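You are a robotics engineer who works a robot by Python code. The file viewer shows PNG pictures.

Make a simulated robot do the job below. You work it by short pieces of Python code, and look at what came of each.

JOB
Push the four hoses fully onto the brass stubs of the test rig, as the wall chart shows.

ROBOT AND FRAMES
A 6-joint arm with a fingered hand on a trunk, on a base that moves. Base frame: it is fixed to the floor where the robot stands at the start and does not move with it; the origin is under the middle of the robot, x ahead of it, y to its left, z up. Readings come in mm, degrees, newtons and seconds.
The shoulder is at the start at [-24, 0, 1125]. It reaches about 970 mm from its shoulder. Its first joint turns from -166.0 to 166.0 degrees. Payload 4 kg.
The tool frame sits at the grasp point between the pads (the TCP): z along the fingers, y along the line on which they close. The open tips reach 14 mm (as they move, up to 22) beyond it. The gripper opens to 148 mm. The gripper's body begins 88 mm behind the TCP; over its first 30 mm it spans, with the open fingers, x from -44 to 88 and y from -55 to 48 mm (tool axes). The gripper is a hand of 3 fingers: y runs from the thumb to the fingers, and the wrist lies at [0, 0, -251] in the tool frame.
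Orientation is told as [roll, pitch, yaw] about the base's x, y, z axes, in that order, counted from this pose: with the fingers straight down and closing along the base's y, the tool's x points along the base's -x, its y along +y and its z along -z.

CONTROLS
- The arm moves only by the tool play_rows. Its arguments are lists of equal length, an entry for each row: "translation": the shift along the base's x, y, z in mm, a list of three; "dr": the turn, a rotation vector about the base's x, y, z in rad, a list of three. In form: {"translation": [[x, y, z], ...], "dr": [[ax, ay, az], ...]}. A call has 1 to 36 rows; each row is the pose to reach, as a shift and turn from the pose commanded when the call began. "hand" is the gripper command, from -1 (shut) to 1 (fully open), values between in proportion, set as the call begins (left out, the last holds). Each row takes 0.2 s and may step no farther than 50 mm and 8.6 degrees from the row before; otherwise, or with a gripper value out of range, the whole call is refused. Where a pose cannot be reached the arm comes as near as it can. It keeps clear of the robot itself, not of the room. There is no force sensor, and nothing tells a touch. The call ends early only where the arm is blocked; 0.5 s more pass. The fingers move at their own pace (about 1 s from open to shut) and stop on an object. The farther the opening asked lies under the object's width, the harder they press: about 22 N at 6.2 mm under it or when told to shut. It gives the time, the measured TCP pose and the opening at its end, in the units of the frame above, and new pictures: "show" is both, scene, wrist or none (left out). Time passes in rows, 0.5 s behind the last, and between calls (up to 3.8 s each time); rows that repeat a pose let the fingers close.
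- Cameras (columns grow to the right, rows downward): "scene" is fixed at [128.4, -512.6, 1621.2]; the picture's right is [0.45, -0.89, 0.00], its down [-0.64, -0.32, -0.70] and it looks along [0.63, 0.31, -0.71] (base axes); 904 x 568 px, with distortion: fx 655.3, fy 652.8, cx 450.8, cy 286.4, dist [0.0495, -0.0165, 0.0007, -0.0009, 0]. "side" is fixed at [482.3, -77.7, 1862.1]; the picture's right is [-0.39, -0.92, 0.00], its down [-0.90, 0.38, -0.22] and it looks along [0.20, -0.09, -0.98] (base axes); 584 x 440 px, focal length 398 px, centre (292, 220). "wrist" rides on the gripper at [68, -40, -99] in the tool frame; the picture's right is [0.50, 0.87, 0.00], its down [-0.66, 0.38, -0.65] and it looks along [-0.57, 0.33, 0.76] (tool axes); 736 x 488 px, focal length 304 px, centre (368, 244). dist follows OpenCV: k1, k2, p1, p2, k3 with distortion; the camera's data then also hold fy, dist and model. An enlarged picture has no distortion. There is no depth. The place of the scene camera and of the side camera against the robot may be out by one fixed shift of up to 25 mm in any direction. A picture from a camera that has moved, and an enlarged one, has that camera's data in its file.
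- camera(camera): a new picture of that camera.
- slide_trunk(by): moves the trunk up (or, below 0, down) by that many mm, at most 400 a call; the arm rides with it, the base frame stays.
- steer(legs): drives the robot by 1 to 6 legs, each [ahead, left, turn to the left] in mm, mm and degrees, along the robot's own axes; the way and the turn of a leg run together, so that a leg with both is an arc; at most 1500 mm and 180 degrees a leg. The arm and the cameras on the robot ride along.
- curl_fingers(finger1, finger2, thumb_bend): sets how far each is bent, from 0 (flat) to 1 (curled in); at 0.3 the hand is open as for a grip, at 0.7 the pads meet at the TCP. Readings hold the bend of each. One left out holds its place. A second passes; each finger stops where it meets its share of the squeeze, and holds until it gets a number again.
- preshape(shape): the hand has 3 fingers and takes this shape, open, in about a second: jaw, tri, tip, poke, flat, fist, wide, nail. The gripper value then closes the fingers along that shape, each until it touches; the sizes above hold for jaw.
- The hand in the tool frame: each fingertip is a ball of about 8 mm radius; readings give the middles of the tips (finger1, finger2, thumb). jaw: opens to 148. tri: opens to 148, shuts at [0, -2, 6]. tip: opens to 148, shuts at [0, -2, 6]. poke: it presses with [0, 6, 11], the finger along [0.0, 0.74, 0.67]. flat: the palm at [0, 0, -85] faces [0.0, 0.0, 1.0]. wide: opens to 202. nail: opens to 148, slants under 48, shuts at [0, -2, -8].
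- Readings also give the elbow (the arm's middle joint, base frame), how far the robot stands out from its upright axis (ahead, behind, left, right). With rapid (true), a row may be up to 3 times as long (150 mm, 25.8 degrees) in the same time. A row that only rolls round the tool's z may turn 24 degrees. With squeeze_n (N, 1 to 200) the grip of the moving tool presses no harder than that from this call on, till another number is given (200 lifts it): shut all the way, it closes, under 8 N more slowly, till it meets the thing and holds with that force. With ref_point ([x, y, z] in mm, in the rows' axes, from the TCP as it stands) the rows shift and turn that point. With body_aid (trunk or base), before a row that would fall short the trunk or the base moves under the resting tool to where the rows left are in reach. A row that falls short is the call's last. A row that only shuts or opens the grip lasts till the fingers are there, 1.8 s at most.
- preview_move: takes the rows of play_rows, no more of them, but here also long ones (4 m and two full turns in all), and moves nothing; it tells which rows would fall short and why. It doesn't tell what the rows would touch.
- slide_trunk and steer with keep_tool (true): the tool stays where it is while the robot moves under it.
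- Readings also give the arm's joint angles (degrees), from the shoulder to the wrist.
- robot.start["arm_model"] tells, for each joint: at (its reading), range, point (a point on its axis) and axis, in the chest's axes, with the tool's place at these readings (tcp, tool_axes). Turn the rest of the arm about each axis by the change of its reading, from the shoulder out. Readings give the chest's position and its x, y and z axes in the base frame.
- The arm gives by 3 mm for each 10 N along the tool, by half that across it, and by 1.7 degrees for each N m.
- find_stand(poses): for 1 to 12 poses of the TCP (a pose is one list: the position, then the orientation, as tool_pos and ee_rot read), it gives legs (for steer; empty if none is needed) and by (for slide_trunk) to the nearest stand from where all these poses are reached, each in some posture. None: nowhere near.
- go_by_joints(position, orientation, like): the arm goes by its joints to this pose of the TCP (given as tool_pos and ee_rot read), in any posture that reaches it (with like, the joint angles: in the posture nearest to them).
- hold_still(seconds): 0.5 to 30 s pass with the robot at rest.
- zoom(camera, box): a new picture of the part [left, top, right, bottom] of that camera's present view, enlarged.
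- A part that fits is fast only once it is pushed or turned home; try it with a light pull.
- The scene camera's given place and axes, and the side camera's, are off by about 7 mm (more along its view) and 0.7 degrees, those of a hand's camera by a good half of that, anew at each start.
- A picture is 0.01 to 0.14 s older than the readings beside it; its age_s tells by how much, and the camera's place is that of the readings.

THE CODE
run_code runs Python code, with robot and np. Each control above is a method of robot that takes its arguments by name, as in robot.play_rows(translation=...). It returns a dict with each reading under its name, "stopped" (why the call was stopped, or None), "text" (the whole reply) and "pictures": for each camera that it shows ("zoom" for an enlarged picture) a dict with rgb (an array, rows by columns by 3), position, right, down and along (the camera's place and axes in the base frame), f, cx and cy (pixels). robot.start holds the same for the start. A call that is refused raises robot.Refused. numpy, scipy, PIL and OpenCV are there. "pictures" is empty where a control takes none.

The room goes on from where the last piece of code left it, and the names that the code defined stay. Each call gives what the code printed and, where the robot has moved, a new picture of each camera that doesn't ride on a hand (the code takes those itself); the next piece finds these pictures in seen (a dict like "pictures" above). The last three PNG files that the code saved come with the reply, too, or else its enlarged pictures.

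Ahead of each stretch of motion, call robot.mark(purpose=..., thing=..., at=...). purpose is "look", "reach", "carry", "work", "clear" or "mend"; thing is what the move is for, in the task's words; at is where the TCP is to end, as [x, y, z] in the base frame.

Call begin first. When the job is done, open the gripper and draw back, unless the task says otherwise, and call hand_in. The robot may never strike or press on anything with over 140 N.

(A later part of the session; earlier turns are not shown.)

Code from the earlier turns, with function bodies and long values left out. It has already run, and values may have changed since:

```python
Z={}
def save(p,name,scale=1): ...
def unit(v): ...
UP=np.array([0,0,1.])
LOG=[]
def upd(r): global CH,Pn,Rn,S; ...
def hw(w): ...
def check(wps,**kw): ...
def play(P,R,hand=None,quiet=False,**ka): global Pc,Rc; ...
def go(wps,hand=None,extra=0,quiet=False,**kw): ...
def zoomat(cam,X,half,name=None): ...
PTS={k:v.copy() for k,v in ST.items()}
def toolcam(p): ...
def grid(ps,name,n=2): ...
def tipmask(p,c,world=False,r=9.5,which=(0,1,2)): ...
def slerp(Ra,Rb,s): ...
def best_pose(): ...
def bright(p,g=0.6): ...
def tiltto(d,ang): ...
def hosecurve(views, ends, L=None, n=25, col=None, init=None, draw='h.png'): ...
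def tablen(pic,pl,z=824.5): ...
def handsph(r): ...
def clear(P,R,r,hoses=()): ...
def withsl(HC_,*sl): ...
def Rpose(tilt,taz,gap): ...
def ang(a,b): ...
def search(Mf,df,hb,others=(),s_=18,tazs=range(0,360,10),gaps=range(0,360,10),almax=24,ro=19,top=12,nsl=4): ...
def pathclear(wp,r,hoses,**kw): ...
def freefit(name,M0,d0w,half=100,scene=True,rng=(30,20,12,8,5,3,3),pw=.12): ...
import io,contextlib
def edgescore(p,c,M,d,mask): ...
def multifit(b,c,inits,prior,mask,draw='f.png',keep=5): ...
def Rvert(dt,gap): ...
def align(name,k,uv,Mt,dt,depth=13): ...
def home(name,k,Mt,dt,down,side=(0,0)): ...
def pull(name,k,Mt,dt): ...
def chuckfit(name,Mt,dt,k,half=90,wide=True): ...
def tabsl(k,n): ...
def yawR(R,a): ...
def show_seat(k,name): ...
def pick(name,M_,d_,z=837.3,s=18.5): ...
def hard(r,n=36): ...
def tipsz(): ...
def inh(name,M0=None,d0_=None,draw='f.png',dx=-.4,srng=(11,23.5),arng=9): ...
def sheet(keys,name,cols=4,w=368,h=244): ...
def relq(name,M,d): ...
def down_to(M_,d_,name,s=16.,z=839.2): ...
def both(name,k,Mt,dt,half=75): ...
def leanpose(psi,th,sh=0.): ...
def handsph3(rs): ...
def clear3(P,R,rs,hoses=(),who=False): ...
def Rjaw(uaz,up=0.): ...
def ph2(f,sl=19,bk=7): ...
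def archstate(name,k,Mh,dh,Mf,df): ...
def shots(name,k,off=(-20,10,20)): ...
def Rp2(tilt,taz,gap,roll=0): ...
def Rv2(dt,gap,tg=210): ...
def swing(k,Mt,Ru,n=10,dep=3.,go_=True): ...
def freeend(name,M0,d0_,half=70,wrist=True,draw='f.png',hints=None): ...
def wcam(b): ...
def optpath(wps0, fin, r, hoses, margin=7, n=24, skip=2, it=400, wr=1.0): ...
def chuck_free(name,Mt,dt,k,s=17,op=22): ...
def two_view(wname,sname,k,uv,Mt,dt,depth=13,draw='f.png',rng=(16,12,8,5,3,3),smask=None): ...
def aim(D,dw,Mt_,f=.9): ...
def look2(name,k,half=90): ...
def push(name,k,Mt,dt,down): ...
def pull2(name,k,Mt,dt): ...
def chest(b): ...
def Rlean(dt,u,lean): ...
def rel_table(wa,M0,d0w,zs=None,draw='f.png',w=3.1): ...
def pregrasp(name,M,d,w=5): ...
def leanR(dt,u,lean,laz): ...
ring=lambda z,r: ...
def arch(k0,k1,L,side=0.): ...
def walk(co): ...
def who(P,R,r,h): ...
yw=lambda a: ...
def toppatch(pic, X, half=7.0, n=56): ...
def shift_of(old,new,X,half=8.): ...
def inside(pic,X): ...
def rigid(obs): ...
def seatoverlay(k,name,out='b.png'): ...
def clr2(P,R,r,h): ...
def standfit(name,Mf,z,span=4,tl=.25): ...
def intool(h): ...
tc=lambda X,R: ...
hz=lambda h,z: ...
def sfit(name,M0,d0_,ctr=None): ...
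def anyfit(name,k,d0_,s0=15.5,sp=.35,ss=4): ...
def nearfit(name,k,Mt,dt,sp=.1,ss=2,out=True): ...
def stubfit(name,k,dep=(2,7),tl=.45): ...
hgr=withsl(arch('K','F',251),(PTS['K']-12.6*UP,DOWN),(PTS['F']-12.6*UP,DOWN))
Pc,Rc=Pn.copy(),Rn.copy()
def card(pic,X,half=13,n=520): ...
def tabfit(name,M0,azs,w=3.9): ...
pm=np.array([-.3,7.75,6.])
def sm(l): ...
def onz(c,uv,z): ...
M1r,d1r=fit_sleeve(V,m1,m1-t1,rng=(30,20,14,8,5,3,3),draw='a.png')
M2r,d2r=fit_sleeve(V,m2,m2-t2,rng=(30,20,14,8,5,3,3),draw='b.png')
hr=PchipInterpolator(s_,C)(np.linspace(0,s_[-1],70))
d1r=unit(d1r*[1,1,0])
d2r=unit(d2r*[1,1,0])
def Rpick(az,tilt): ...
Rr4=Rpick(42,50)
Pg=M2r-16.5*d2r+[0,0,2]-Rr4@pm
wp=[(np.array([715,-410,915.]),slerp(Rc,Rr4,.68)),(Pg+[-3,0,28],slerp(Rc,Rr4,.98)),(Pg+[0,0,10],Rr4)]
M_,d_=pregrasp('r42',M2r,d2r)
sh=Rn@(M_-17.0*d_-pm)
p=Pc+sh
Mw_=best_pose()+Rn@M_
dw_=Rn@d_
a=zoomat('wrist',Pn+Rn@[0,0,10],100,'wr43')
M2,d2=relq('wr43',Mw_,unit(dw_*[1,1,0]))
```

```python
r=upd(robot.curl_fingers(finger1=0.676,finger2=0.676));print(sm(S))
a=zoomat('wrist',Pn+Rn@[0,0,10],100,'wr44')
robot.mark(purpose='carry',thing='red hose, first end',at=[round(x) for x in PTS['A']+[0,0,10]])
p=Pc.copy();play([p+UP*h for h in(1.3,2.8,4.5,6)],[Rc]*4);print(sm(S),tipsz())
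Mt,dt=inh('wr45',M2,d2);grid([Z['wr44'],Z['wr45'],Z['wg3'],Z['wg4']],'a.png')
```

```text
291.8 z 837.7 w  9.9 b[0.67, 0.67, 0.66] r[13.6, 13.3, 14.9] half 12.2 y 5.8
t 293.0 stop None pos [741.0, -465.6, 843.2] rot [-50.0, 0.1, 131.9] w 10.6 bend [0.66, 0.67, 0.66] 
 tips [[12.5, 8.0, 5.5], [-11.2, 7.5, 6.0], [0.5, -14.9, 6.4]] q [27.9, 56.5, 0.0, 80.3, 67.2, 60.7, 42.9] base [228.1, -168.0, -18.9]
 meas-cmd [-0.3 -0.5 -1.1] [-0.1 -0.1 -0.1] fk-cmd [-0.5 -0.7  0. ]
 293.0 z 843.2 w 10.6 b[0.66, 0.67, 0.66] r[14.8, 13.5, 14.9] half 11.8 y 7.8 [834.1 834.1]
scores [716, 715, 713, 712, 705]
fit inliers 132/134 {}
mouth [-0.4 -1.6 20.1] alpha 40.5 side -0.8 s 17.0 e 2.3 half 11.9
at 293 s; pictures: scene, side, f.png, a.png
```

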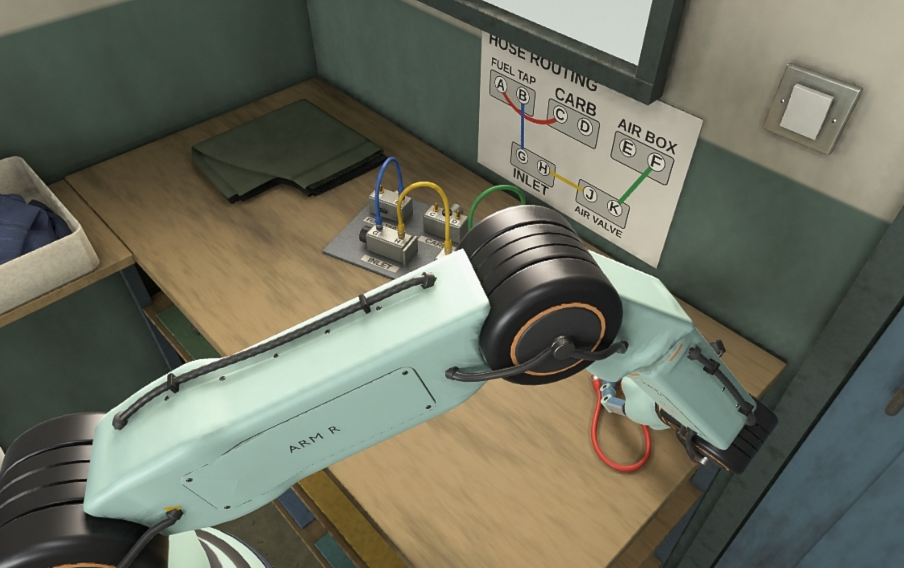

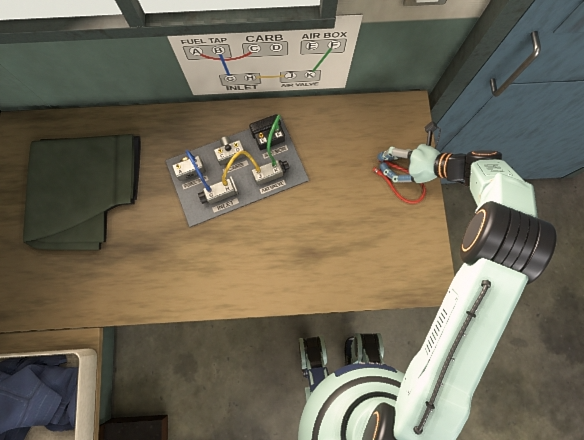

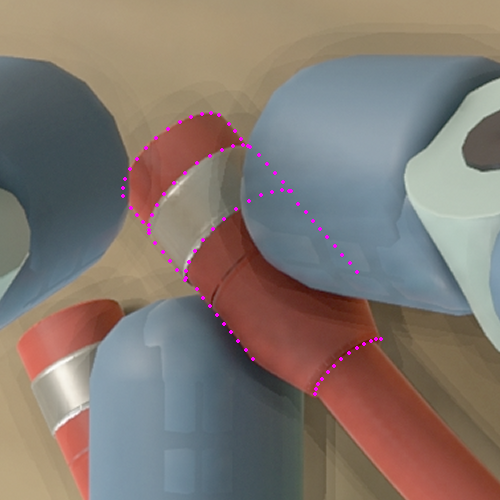

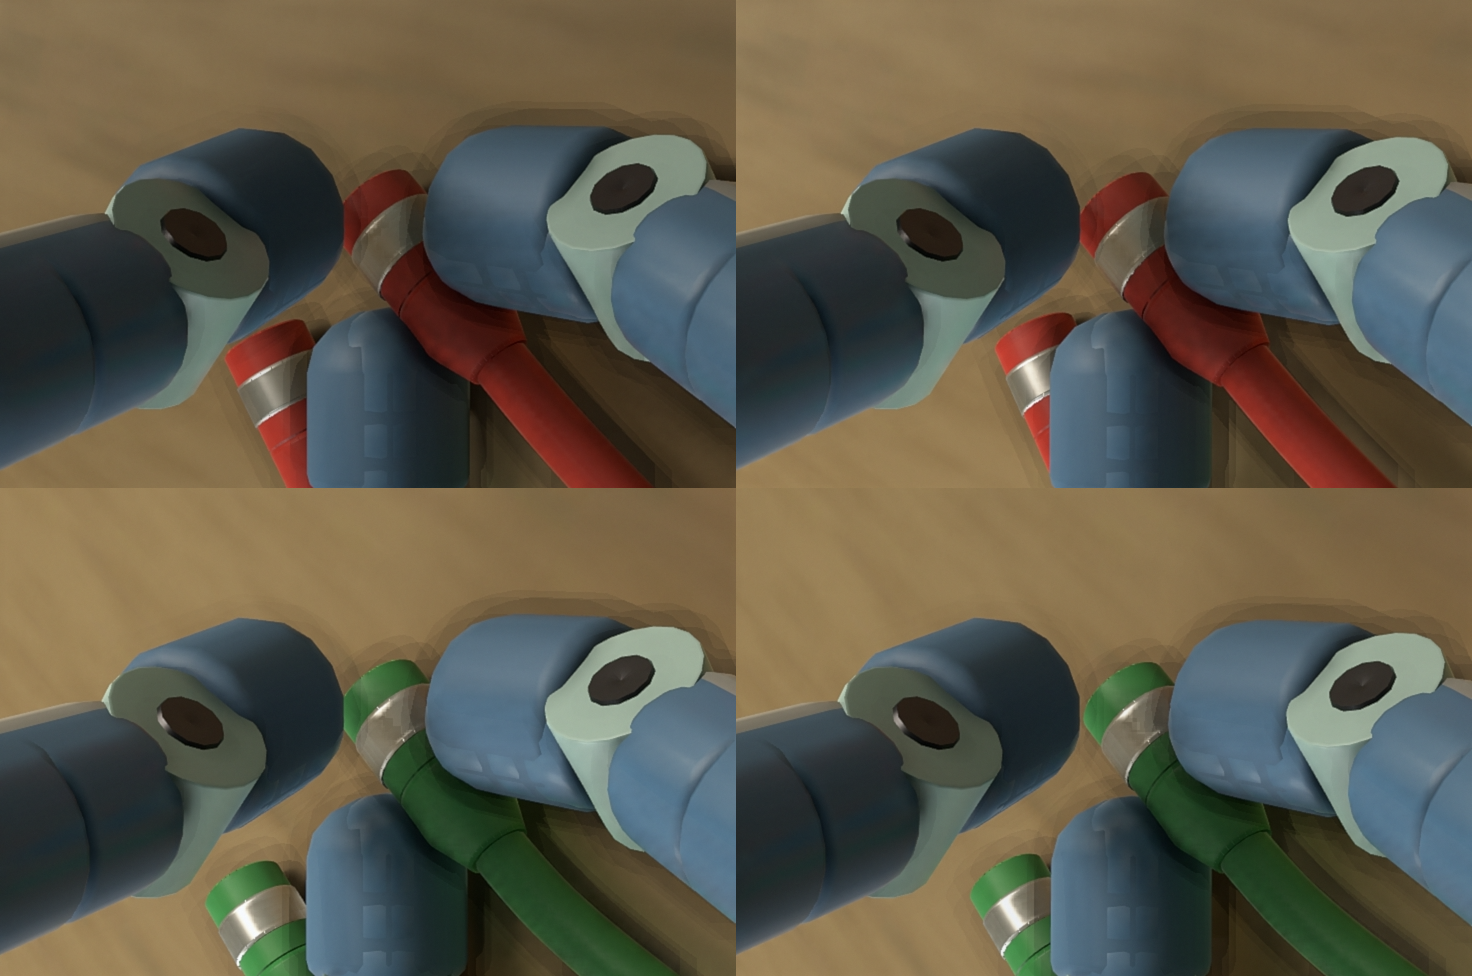

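```python
r=upd(robot.curl_fingers(finger1=0.69,finger2=0.69));print(sm(S),S['fingertips'])
Mt,dt=inh('wr46',Mt,dt);grid([Z['wr46'],Z['wg5']],'a.png')
```

```text
294.2 z 843.1 w 10.1 b[0.66, 0.66, 0.66] r[13.2, 14.0, 14.9] half 11.9 y 6.3 [[12.0, 5.4, 6.4], [-11.9, 7.3, 7.3], [0.5, -14.9, 6.4]]
scores [644, 642, 631, 627, 627]
fit inliers 123/125 {}
mouth [-0.2 -0.7 22.1] alpha 41.2 side 0.7 s 16.1 e 4.7 half 12.0
at 294 s; pictures: scene, side, f.png, a.png
```

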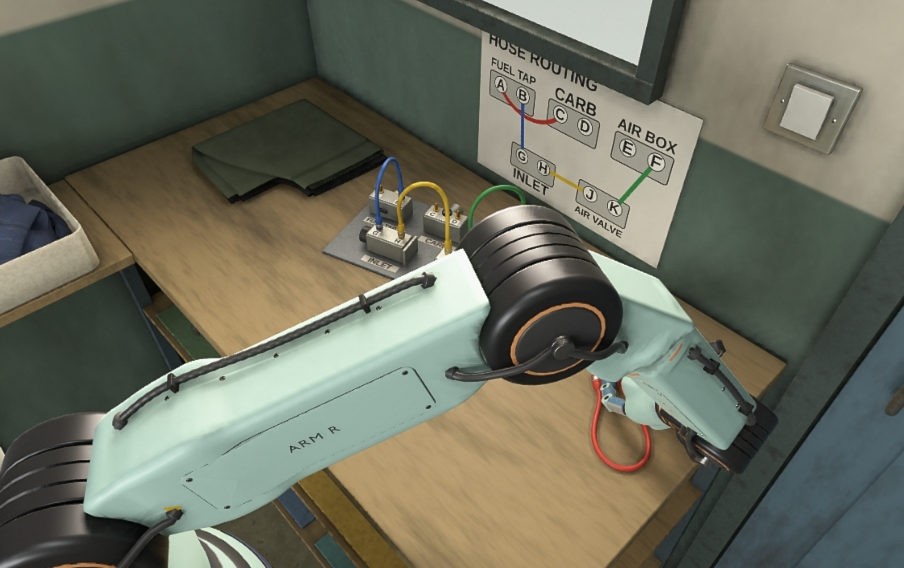

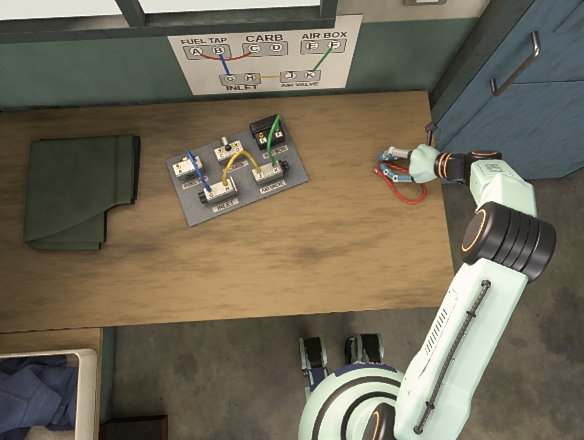

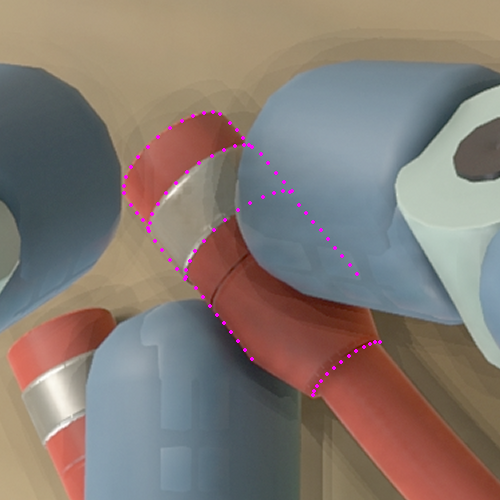

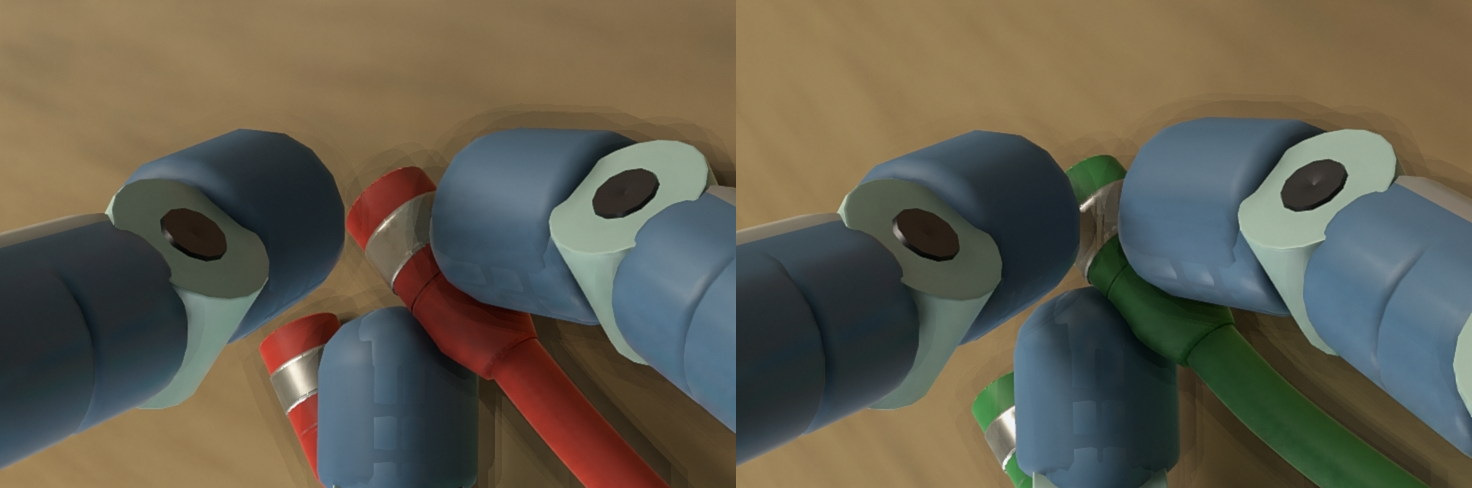

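```python
print(LOG[-1].keys());print(S['text'])
def inh_old(name,srng=(11,23.5),alphas=range(24,55,4),dx=-.4):
    wa=Z[name];c=toolcam(wa);tips=wa['tips'];pm=(tips[0]+tips[1])/2
    def pr(M,d):
        Q=M+((pm-M)@d)*d;return hard([(Q[0]-pm[0]-dx)/.25,(d[0]+.012)/.03])
    inits=[]
    for a in alphas:
      for sx in (-.06,-.012,.04):
        d=unit([sx,-np.sin(np.radians(a)),np.cos(np.radians(a))]);n=unit(np.cross(d,[1,0,0]))
        inits+=[(pm+[dx,0,0]+s*d+e*n,d) for s in np.arange(srng[0],srng[1],.7) for e in np.arange(-3,6.1,.7)]
    with contextlib.redirect_stdout(io.StringIO()) as f_:
        M,d=multifit(wa,c,inits,pr,tipmask(wa,c,which=(0,2),r=9),draw=None)
    sp=(M-pm)@d;Q=M-sp*d;n=unit(np.cross(d,[1,0,0]))
    print(name,wa['t'],'M',M,'alpha %.1f side %.1f s %.1f e %.1f half %.1f'%(np.degrees(np.arctan2(-d[1],d[2])),np.degrees(np.arcsin(d[0])),sp,(Q-pm)@n,np.linalg.norm(tips[0]-tips[1])/2),'pm',pm,f_.getvalue()[:18])
names=[k for k,v in Z.items() if isinstance(v,dict) and 't' in v and k[0]=='w' and (183<v['t']<196 or 38.5<v['t']<49 or 118<v['t']<144)];print([(k,Z[k]['t']) for k in names])
for k in names:
    if k.endswith(('_A','_B','f')):continue
    try: inh_old(k)
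    except Exception as e: print(k,e)
```

```text
dict_keys(['stopped', 'time', 'tool_pos', 'ee_rot', 'gripper_width', 'shape', 'bend', 'fingertips', 'joint angles', 'elbow', 'trunk travel left (down, up)', 'robot x, y, heading', 'stands out', 'chest position', 'chest axes'])
time: 294.2
tool_pos: [741.0, -465.6, 843.1]
ee_rot: [-50.0, 0.1, 131.9]
gripper_width: 10.1
shape: fingers
bend: [0.66, 0.66, 0.66]
fingertips: [[12.0, 5.4, 6.4], [-11.9, 7.3, 7.3], [0.5, -14.9, 6.4]]
joint angles: [27.9, 56.5, 0.0, 80.3, 67.2, 60.7, 42.9]
elbow: [449.9, -408.9, 1257.8]
trunk travel left (down, up): [-275.0, 42.0]
robot x, y, heading: [228.1, -168.0, -18.9]
stands out: [641.0, 278.0, 360.0, 335.0]
chest position: [172.9, -150.6, 1129.9]
chest axes: [[0.9366, -0.3244, -0.1322], [0.3272, 0.9449, 0.0], [0.125, -0.0433, 0.9912]]
[('w15b', 39.0), ('w16a', 40.7), ('w16b', 42.4), ('w17', 46.3), ('w17f', 46.3), ('w17_B', 46.3), ('w17_A', 46.3), ('w18', 48.6), ('wy27', 118.9), ('wy28', 120.7), ('wy29', 125.4), ('wy29b', 125.4), ('wy30', 129.0), ('wy31', 130.5), ('wy32', 132.0), ('wy33', 133.2), ('wy34', 134.5), ('wy35', 136.4), ('wy36', 140.7), ('wy36b', 140.7), ('wy37', 143.6), ('wy37b', 143.6), ('wy38', 143.6), ('wg3', 183.9), ('wg4', 185.2), ('wg5', 186.0), ('wg6', 189.3), ('wg40', 192.9), ('wg41', 195.5)]
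w15b 39.0 M [-0.5 -3.5 22. ] alpha 36.8 side -1.2 s 18.5 e 1.1 half 11.7 pm [0.5 6.7 6.6] scores [779, 778, 
w16a 40.7 M [-1.  -5.2 23.4] alpha 38.5 side -0.9 s 19.1 e 1.9 half 12.1 pm [-0.2  5.2  7.2] scores [698, 698, 
w16b 42.4 M [-0.6 -7.1 23.4] alpha 40.5 side -1.1 s 19.2 e 3.1 half 11.8 pm [0.4 3.1 6.8] scores [564, 563, 
w17 46.3 M [-0.6 -6.7 23.9] alpha 40.0 side -0.2 s 19.1 e 3.6 half 11.5 pm [0.  2.8 7. ] scores [609, 608, 
w18 48.6 M [ 0.  -6.8 22.9] alpha 39.6 side 0.5 s 18.5 e 2.8 half 11.5 pm [0.  2.8 7. ] scores [434, 420, 
wy27 118.9 M [-1.3 -3.2 21.3] alpha 42.0 side -1.4 s 17.3 e 1.9 half 12.7 pm [-0.3  7.   7.2] scores [780, 778, 
wy28 120.7 M [-1.8 -3.6 21.5] alpha 45.0 side -0.6 s 17.3 e 3.3 half 11.8 pm [-1.2  6.3  7. ] scores [728, 727, 
wy29 125.4 M [-0.2 -4.5 25.1] alpha 41.9 side -0.8 s 21.8 e 5.3 half 9.9 pm [0.5 6.2 5.4] scores [255, 245, 
wy29b 125.4 M [ 0.6 -1.8 27.1] alpha 23.9 side 1.2 s 23.1 e 1.5 half 9.9 pm [0.5 6.2 5.4] scores [252, 242, 
wy30 129.0 M [-1.6 -1.8 19.3] alpha 29.7 side -2.5 s 17.1 e -2.8 half 14.9 pm [-0.4  9.   5.9] scores [299, 299, 
wy31 130.5 M [-0.4 -1.  19.1] alpha 37.3 side -2.8 s 16.5 e 1.0 half 13.6 pm [0.9 8.2 5.4] scores [777, 775, 
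wy32 132.0 M [-1.  -2.3 19.3] alpha 41.4 side -2.6 s 15.6 e 1.6 half 11.7 pm [0.3 6.8 6.6] scores [770, 770, 
wy33 133.2 M [-0.9 -3.5 17.9] alpha 45.4 side -3.2 s 16.4 e 1.8 half 11.3 pm [0.5 6.8 5.2] scores [736, 735, 
wy34 134.5 M [-1.6 -3.6 20. ] alpha 46.2 side -3.5 s 17.0 e 2.2 half 11.1 pm [-0.   7.2  6.7] scores [782, 781, 
wy35 136.4 M [-1.4 -3.6 20.7] alpha 49.0 side -0.9 s 16.6 e 3.6 half 10.6 pm [-0.9  6.5  7.1] scores [732, 731, 
wy36 140.7 M [-1.2 -2.9 21.8] alpha 45.6 side -0.2 s 16.8 e 4.5 half 11.0 pm [-0.6  5.9  6.8] scores [677, 677, 
wy36b 140.7 M [-0.7 -3.1 21.2] alpha 45.5 side 1.0 s 16.5 e 3.9 half 11.0 pm [-0.6  5.9  6.8] scores [480, 478, 
wy37 143.6 M [-0.3 -2.7 28.3] alpha 32.1 side 0.4 s 22.3 e 6.0 half 10.8 pm [0.1 4.1 6.2] scores [426, 423, 
wy37b 143.6 M [ 0.1 -2.1 26.8] alpha 28.5 side 1.3 s 21.0 e 4.4 half 10.8 pm [0.1 4.1 6.2] scores [445, 422, 
wy38 143.6 M [-0.1 -1.9 27. ] alpha 27.7 side 0.9 s 21.1 e 4.3 half 10.8 pm [0.1 4.1 6.2] scores [434, 429, 
wg3 183.9 M [-1.  -1.3 21.4] alpha 37.6 side -0.7 s 16.7 e 2.3 half 12.2 pm [-0.2  7.   6.8] scores [804, 804, 
wg4 185.2 M [-1.2  0.2 22. ] alpha 37.0 side -1.4 s 16.6 e 2.7 half 11.9 pm [-0.2  8.1  7.2] scores [842, 839, 
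wg5 186.0 M [-1.2 -6.3 21.5] alpha 41.6 side -1.2 s 16.6 e 3.8 half 11.0 pm [-0.5  1.9  6.5] scores [498, 498, 
wg6 189.3 M [-1.5 -5.5 21.9] alpha 42.7 side -1.5 s 16.6 e 4.2 half 10.4 pm [-0.3  2.6  6.8] scores [518, 518, 
wg40 192.9 M [-0.8 -6.  21. ] alpha 44.7 side 0.2 s 16.1 e 3.8 half 10.4 pm [-0.3  2.6  6.8] scores [328, 327, 
wg41 195.5 M [-0.4 -4.3 21.6] alpha 42.7 side 1.3 s 15.5 e 5.0 half 10.4 pm [-0.3  2.6  6.8] scores [333, 331,
at 294 s; pictures: none, as the robot has not moved
```

```python
robot.mark(purpose='mend',thing='red hose end',at=[741,-465,837])
p=Pc.copy();play([np.r_[p[:2],z] for z in(841.5,839,837.3,836.3)],[Rc]*4);print(sm(S),tipsz())
Mt,dt=inh('wr47',Mt,dt);grid([Z['wr47'],Z['wr44'],Z['w15b'],Z['w16a']],'a.png')
```

```text
t 295.6 stop None pos [742.3, -465.4, 837.4] rot [-50.2, 0.1, 132.1] w 6.6 bend [0.68, 0.68, 0.66] 
 tips [[11.1, 3.0, 7.0], [-11.6, 2.0, 7.4], [0.5, -14.9, 6.4]] q [27.8, 57.4, 0.0, 79.9, 67.5, 60.5, 42.4] base [228.1, -168.0, -18.9]
 meas-cmd [ 1.  -0.3  1.1] [ 0.1 -0.2  0.1] fk-cmd [-0.1  0.2  0.7]
 295.6 z 837.4 w  6.6 b[0.68, 0.68, 0.66] r[11.5, 11.8, 14.9] half 11.3 y 2.5 [830.4 830.9]
scores [530, 530, 530, 529, 529]
fit inliers 119/124 {}
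mouth [-0.3 -6.6 22. ] alpha 44.4 side 3.0 s 16.9 e 3.9 half 11.4
at 296 s; pictures: scene, side, f.png, a.png
```

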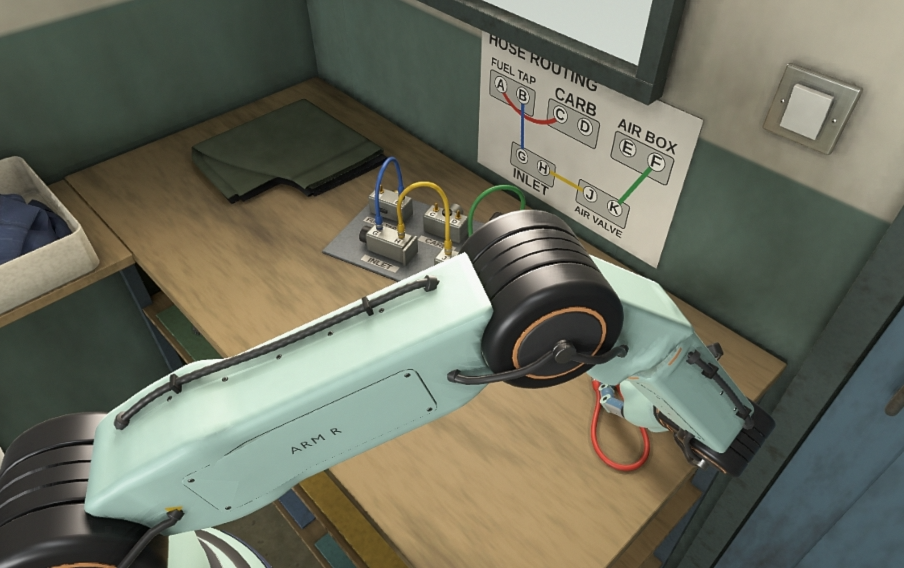

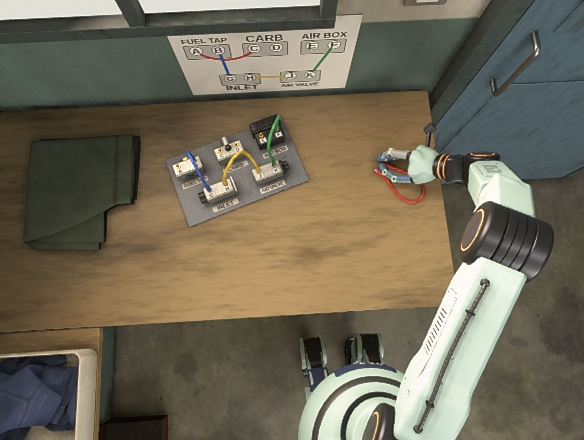

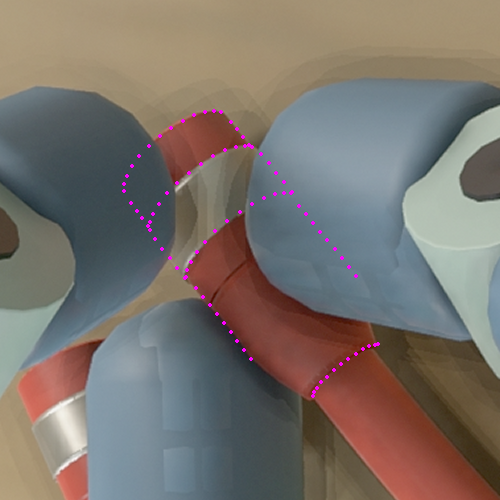

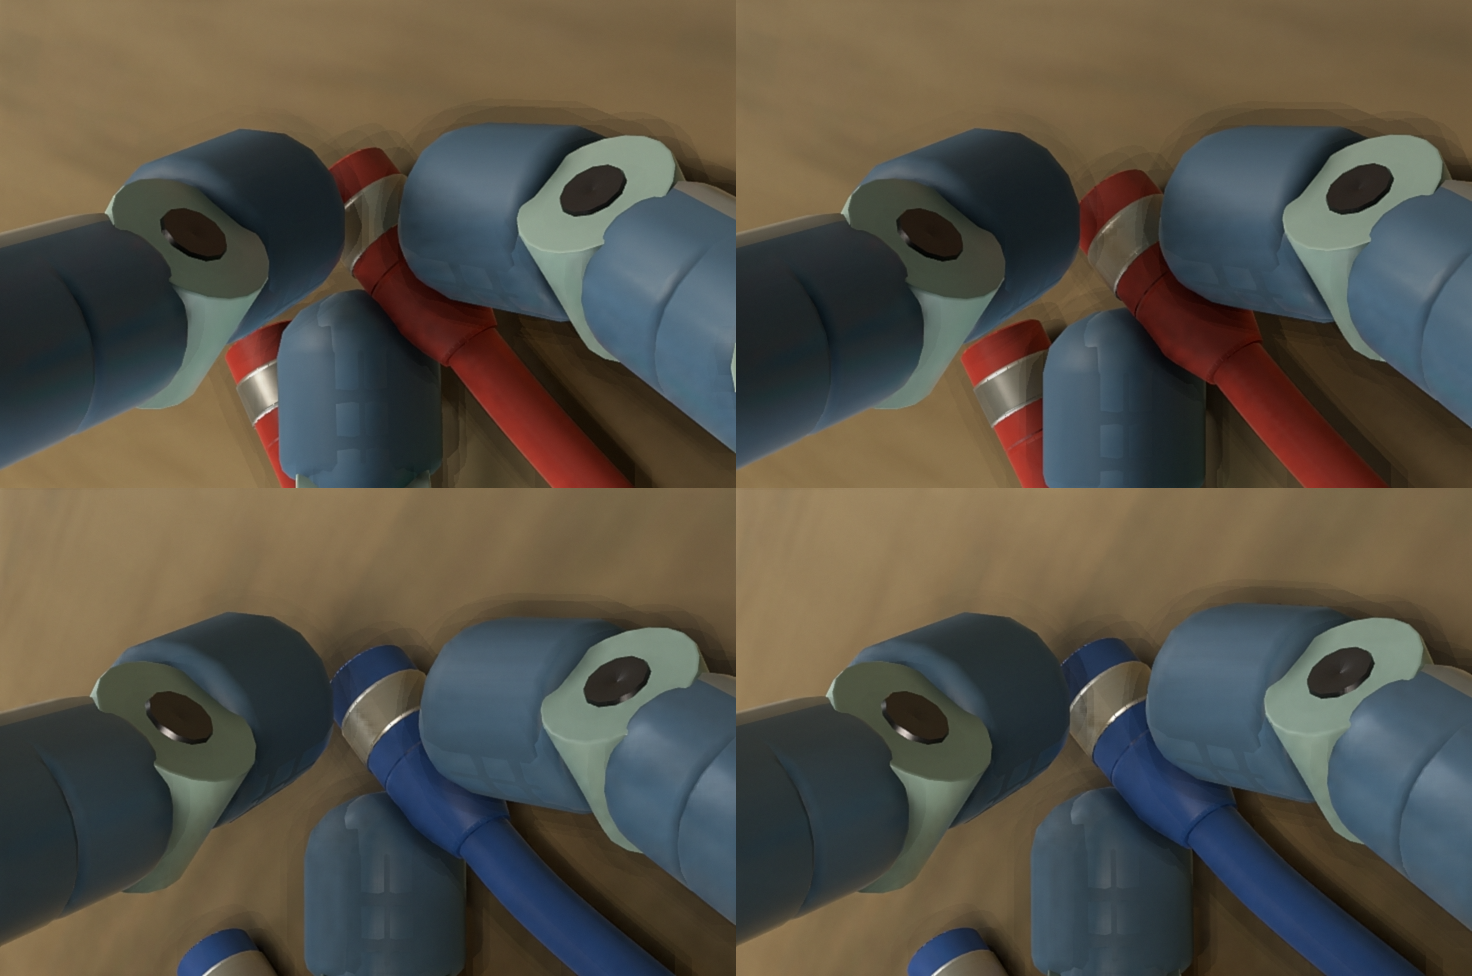

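```python
p=Pc.copy();play([np.r_[p[:2],z] for z in(835.2,834.2)],[Rc]*2);print(sm(S),tipsz())
Mt,dt=inh('wr48',Mt,dt);grid([Z['wr48'],Z['wr47']],'a.png')
```

```text
t 297.2 stop None pos [739.4, -466.6, 834.8] rot [-50.0, 0.1, 131.9] w 5.2 bend [0.68, 0.68, 0.66] 
 tips [[11.8, 1.2, 8.5], [-12.5, 1.1, 8.2], [0.5, -14.9, 6.4]] q [27.9, 57.7, 0.0, 79.7, 67.4, 60.6, 42.4] base [228.1, -168.0, -18.9]
 meas-cmd [-1.9 -1.5  0.6] [-0.1 -0.1 -0.1] fk-cmd [-1.7 -0.7  0.5]
 297.2 z 834.8 w  5.2 b[0.68, 0.68, 0.66] r[11.9, 12.5, 14.9] half 12.2 y 1.1 [828.4 828.6]
scores [507, 506, 505, 496, 495]
fit inliers 114/116 {}
mouth [-0.7 -8.5 23.9] alpha 39.9 side 0.0 s 18.1 e 2.5 half 12.2
at 297 s; pictures: scene, side, f.png, a.png
```

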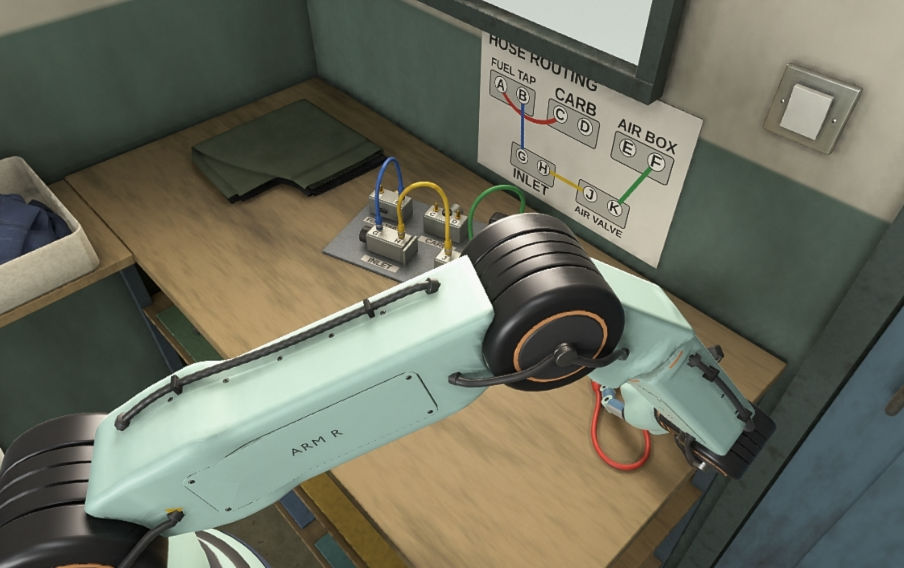

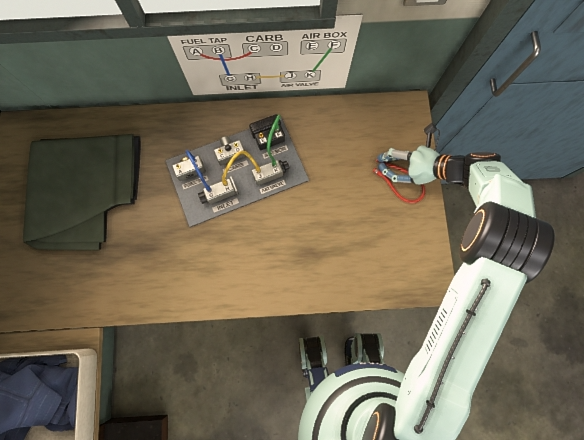

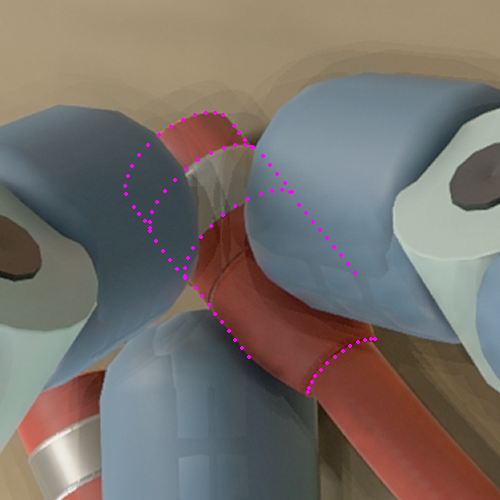

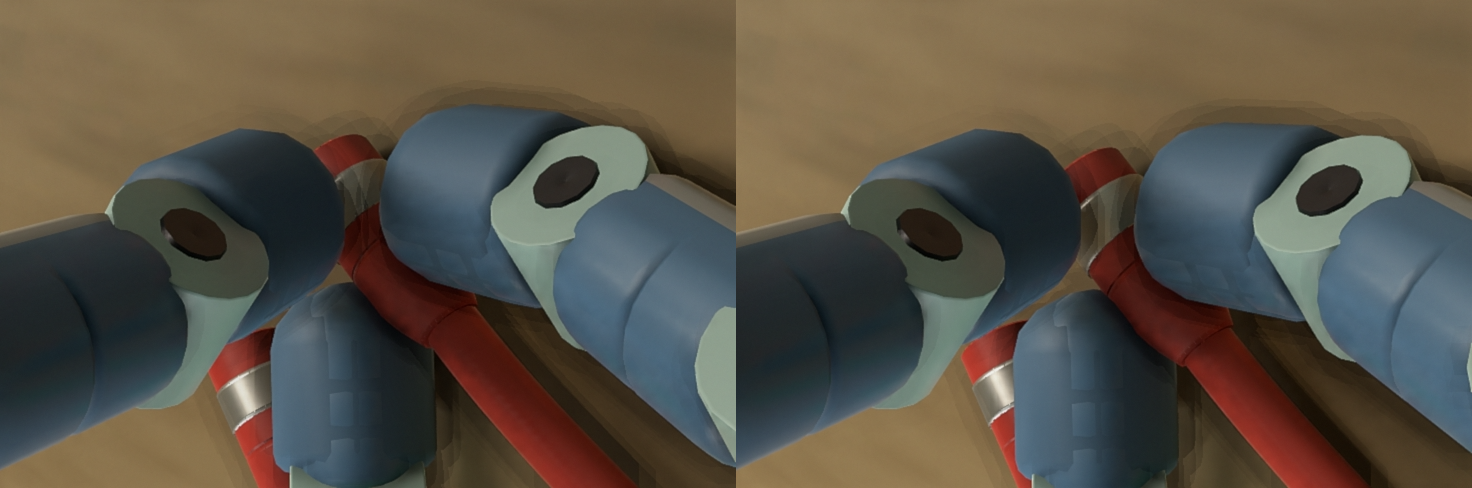

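```python
robot.mark(purpose='carry',thing='red hose, first end',at=[round(x) for x in PTS['A']+[0,0,10]])
p=Pc.copy();play([p+UP*h for h in(1.5,3.5,6,9,13)],[Rc]*5);print(sm(S),tipsz())
Mt,dt=inh('wr49',Mt,dt);grid([Z['wr49'],Z['wg5']],'a.png')
```

```text
t 298.7 stop None pos [740.6, -466.4, 846.2] rot [-50.0, 0.2, 131.9] w 13.8 bend [0.66, 0.65, 0.66] 
 tips [[11.7, 11.2, 8.6], [-10.6, 12.3, 6.2], [0.5, -14.9, 6.4]] q [27.8, 56.1, 0.0, 80.4, 67.1, 60.8, 43.2] base [228.1, -168.0, -18.9]
 meas-cmd [-0.7 -1.3 -1. ] [-0.1 -0.1 -0.1] fk-cmd [0.7 0.1 0.9]
 298.7 z 846.2 w 13.8 b[0.66, 0.65, 0.66] r[16.2, 16.2, 14.9] half 11.1 y 11.8 [833.1 833.7]
scores [808, 806, 805, 803, 802]
fit inliers 131/141 {}
mouth [-1.3  0.7 22.6] alpha 43.5 side -2.7 s 18.7 e 2.5 half 11.2
at 299 s; pictures: scene, side, f.png, a.png
```

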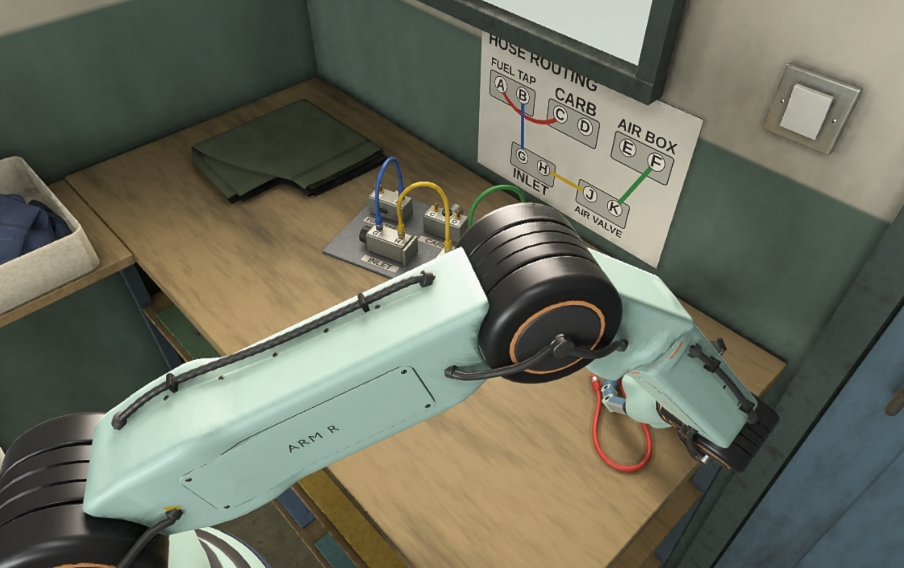

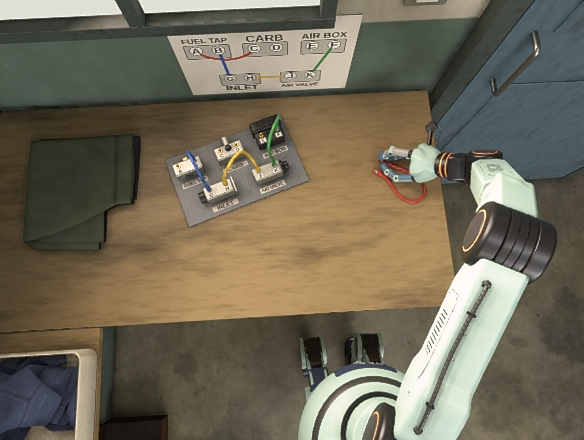

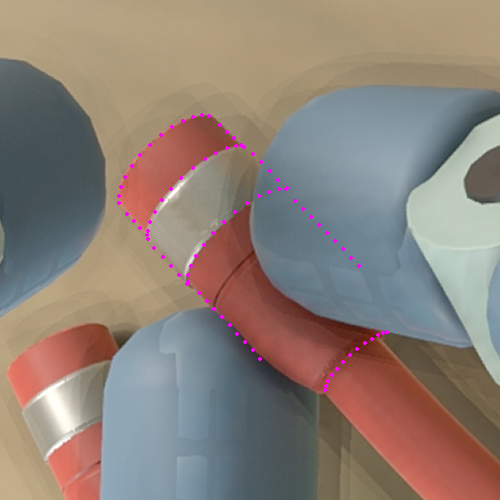

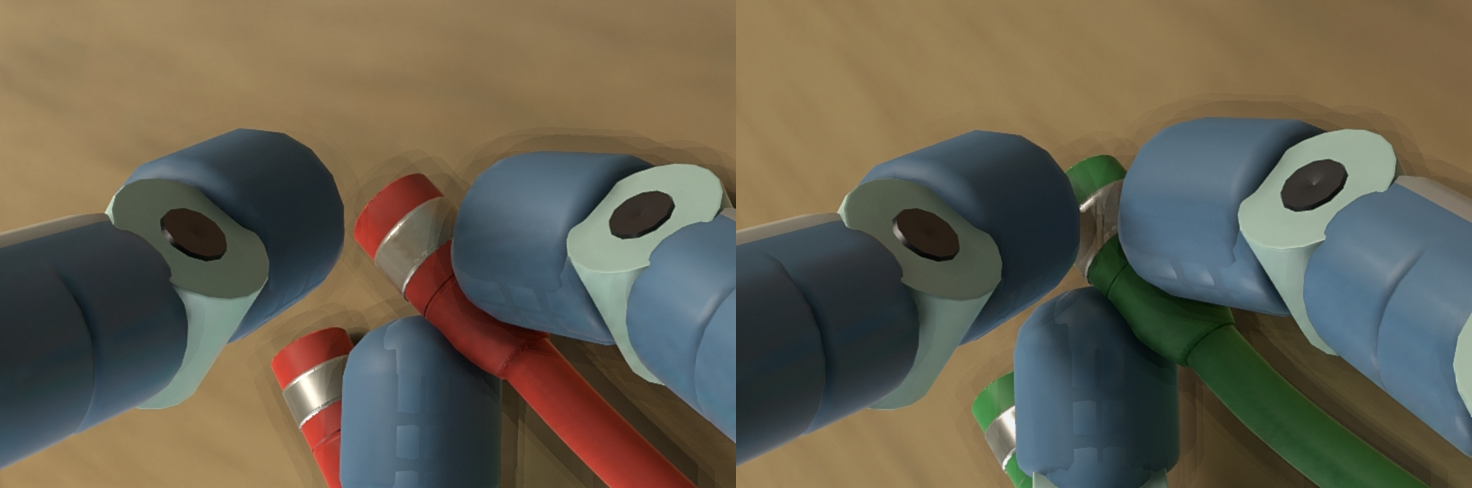

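```python
Ru=Rlean(dt,56,20)
w1=(np.array([728,-476,876.]),slerp(Rc,Ru,.42));w2=(np.array([705,-470,905.]),Ru)
o=check([w1,w2],vmax=20,wmax=6.)
go([w1,w2],vmax=20,wmax=6.);print(sm(S))
Mt,dt=inh('wr50',Mt,dt,arng=15)
w=robot.camera(camera='wrist')['pictures']['wrist'];grid([Z['wr50'],w],'a.png')
```

```text
rows 14 min [  2.9  42.1  79.  -27.1  44.8  44.7   0. ] max [ 27.5  55.2  82.5  65.2  59.5 122.1   0. ] end [  2.9  43.8  79.  -27.1  57.8 122.1   0. ] maxstep [2.4 2.6 0.7 9.5 3.7 8.3 0. ]
t 301.8 stop None pos [704.9, -470.4, 903.0] rot [23.4, 1.6, 142.6] w 13.7 bend [0.66, 0.65, 0.66] 
 tips [[9.8, 10.8, 7.7], [-11.0, 11.3, 7.4], [0.5, -14.9, 6.4]] q [3.0, 43.7, 0.0, 79.2, -27.1, 57.5, 121.9] base [228.1, -168.0, -18.9]
 meas-cmd [-0.1 -0.4 -2. ] [ 0.1 -0.1  0.1] fk-cmd [ 0.1 -0.2  0.1]
 301.8 z 903.0 w 13.7 b[0.66, 0.65, 0.66] r[14.6, 15.8, 14.9] half 10.4 y 11.1
scores [774, 774, 774, 772, 771]
fit inliers 131/138 {}
mouth [-1.8  0.3 23.3] alpha 46.0 side -1.5 s 18.7 e 3.9 half 10.4
at 302 s; pictures: scene, side, f.png, a.png
```

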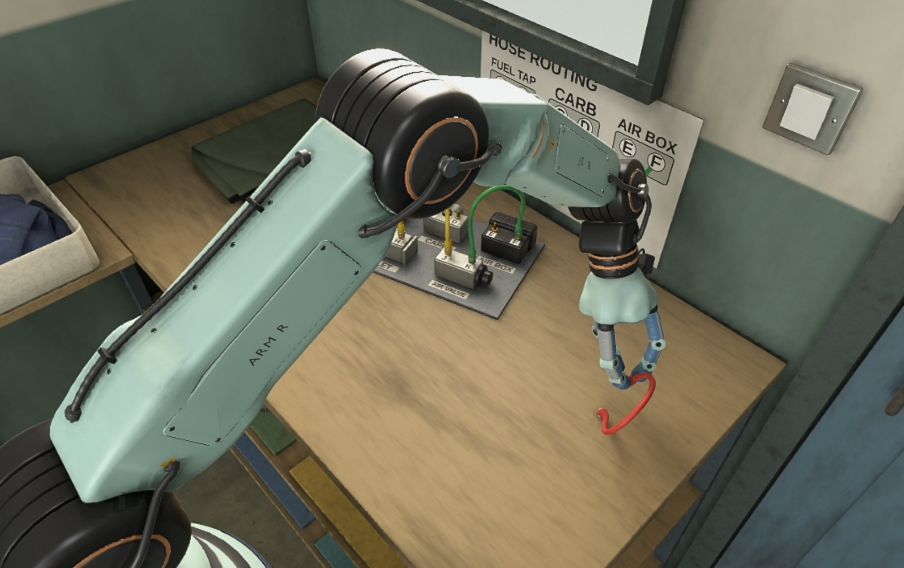

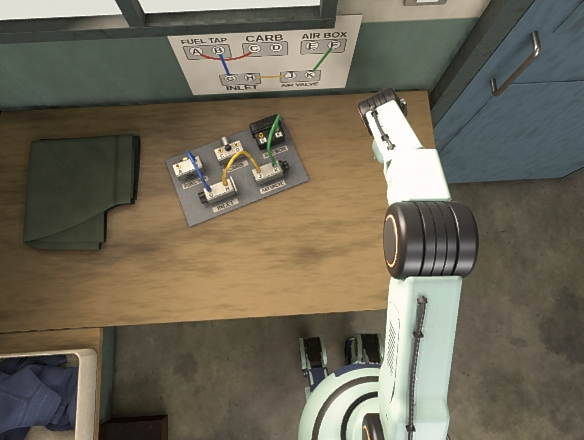

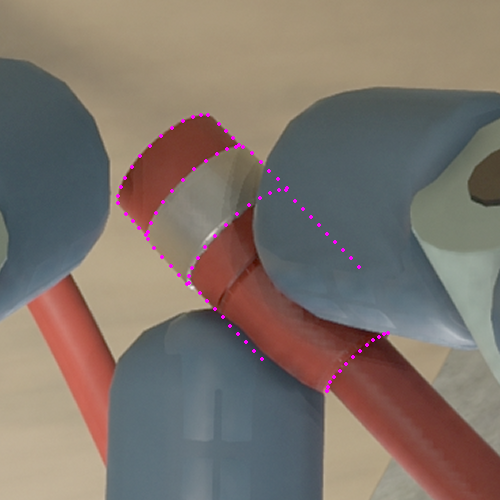

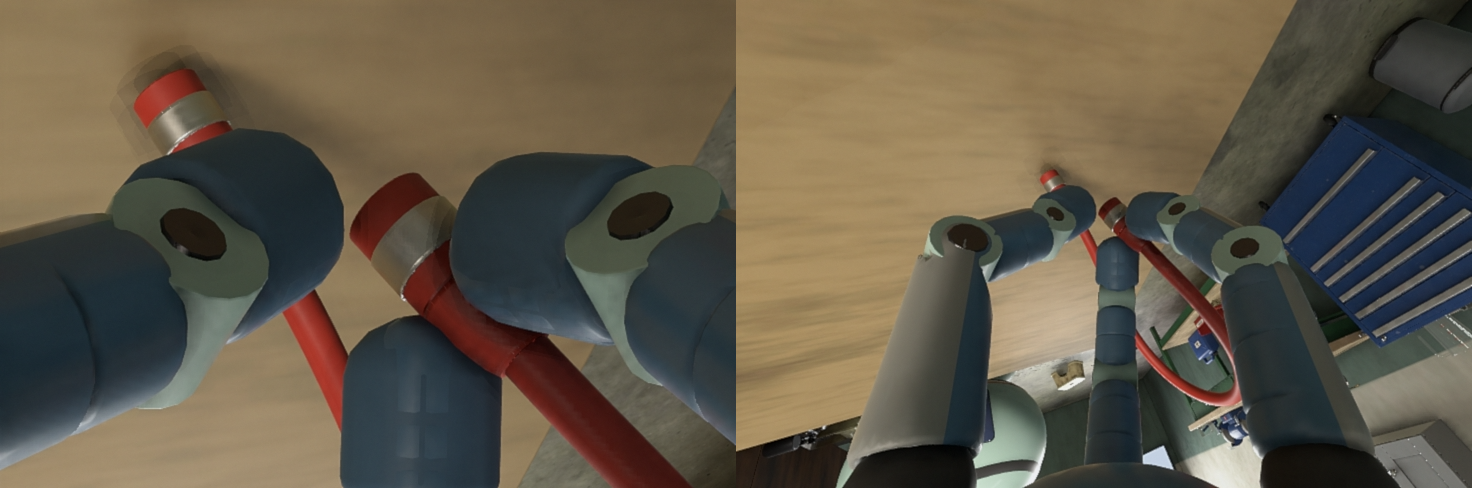

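```python
Ru=Rlean(dt,56,20)
w3=(np.array([695,-430,940.]),slerp(Rc,Ru,.5));w4=(np.array([665,-300,952.]),Ru)
go([w3,w4],vmax=26,wmax=6.);print(sm(S))
Mt,dt=inh('wr51',Mt,dt,arng=12)
w=robot.camera(camera='wrist')['pictures']['wrist'];grid([Z['wr51'],w],'a.png')
q=zoomat('scene',Pn+[-30,-20,-25],110,'s_r51');save(q,'b.png')
```

```text
t 304.1 stop None pos [664.3, -301.4, 950.5] rot [26.0, 0.8, 144.3] w 13.3 bend [0.66, 0.65, 0.66] 
 tips [[10.4, 11.2, 7.1], [-11.8, 12.1, 7.4], [0.5, -14.9, 6.4]] q [-13.9, 30.4, 0.0, 98.1, -28.1, 60.7, 138.3] base [228.1, -168.0, -18.9]
 meas-cmd [-0.7 -1.4 -1.5] [0.1 0.1 0.1] fk-cmd [-0.8 -1.2 -0.5]
 304.1 z 950.5 w 13.3 b[0.66, 0.65, 0.66] r[15.3, 16.9, 14.9] half 11.1 y 11.6
scores [789, 789, 788, 788, 788]
fit inliers 133/140 {}
mouth [-2.2 -0.6 22.5] alpha 49.9 side -2.8 s 19.3 e 3.8 half 11.1
at 307 s; pictures: scene, side, f.png, a.png, b.png
```

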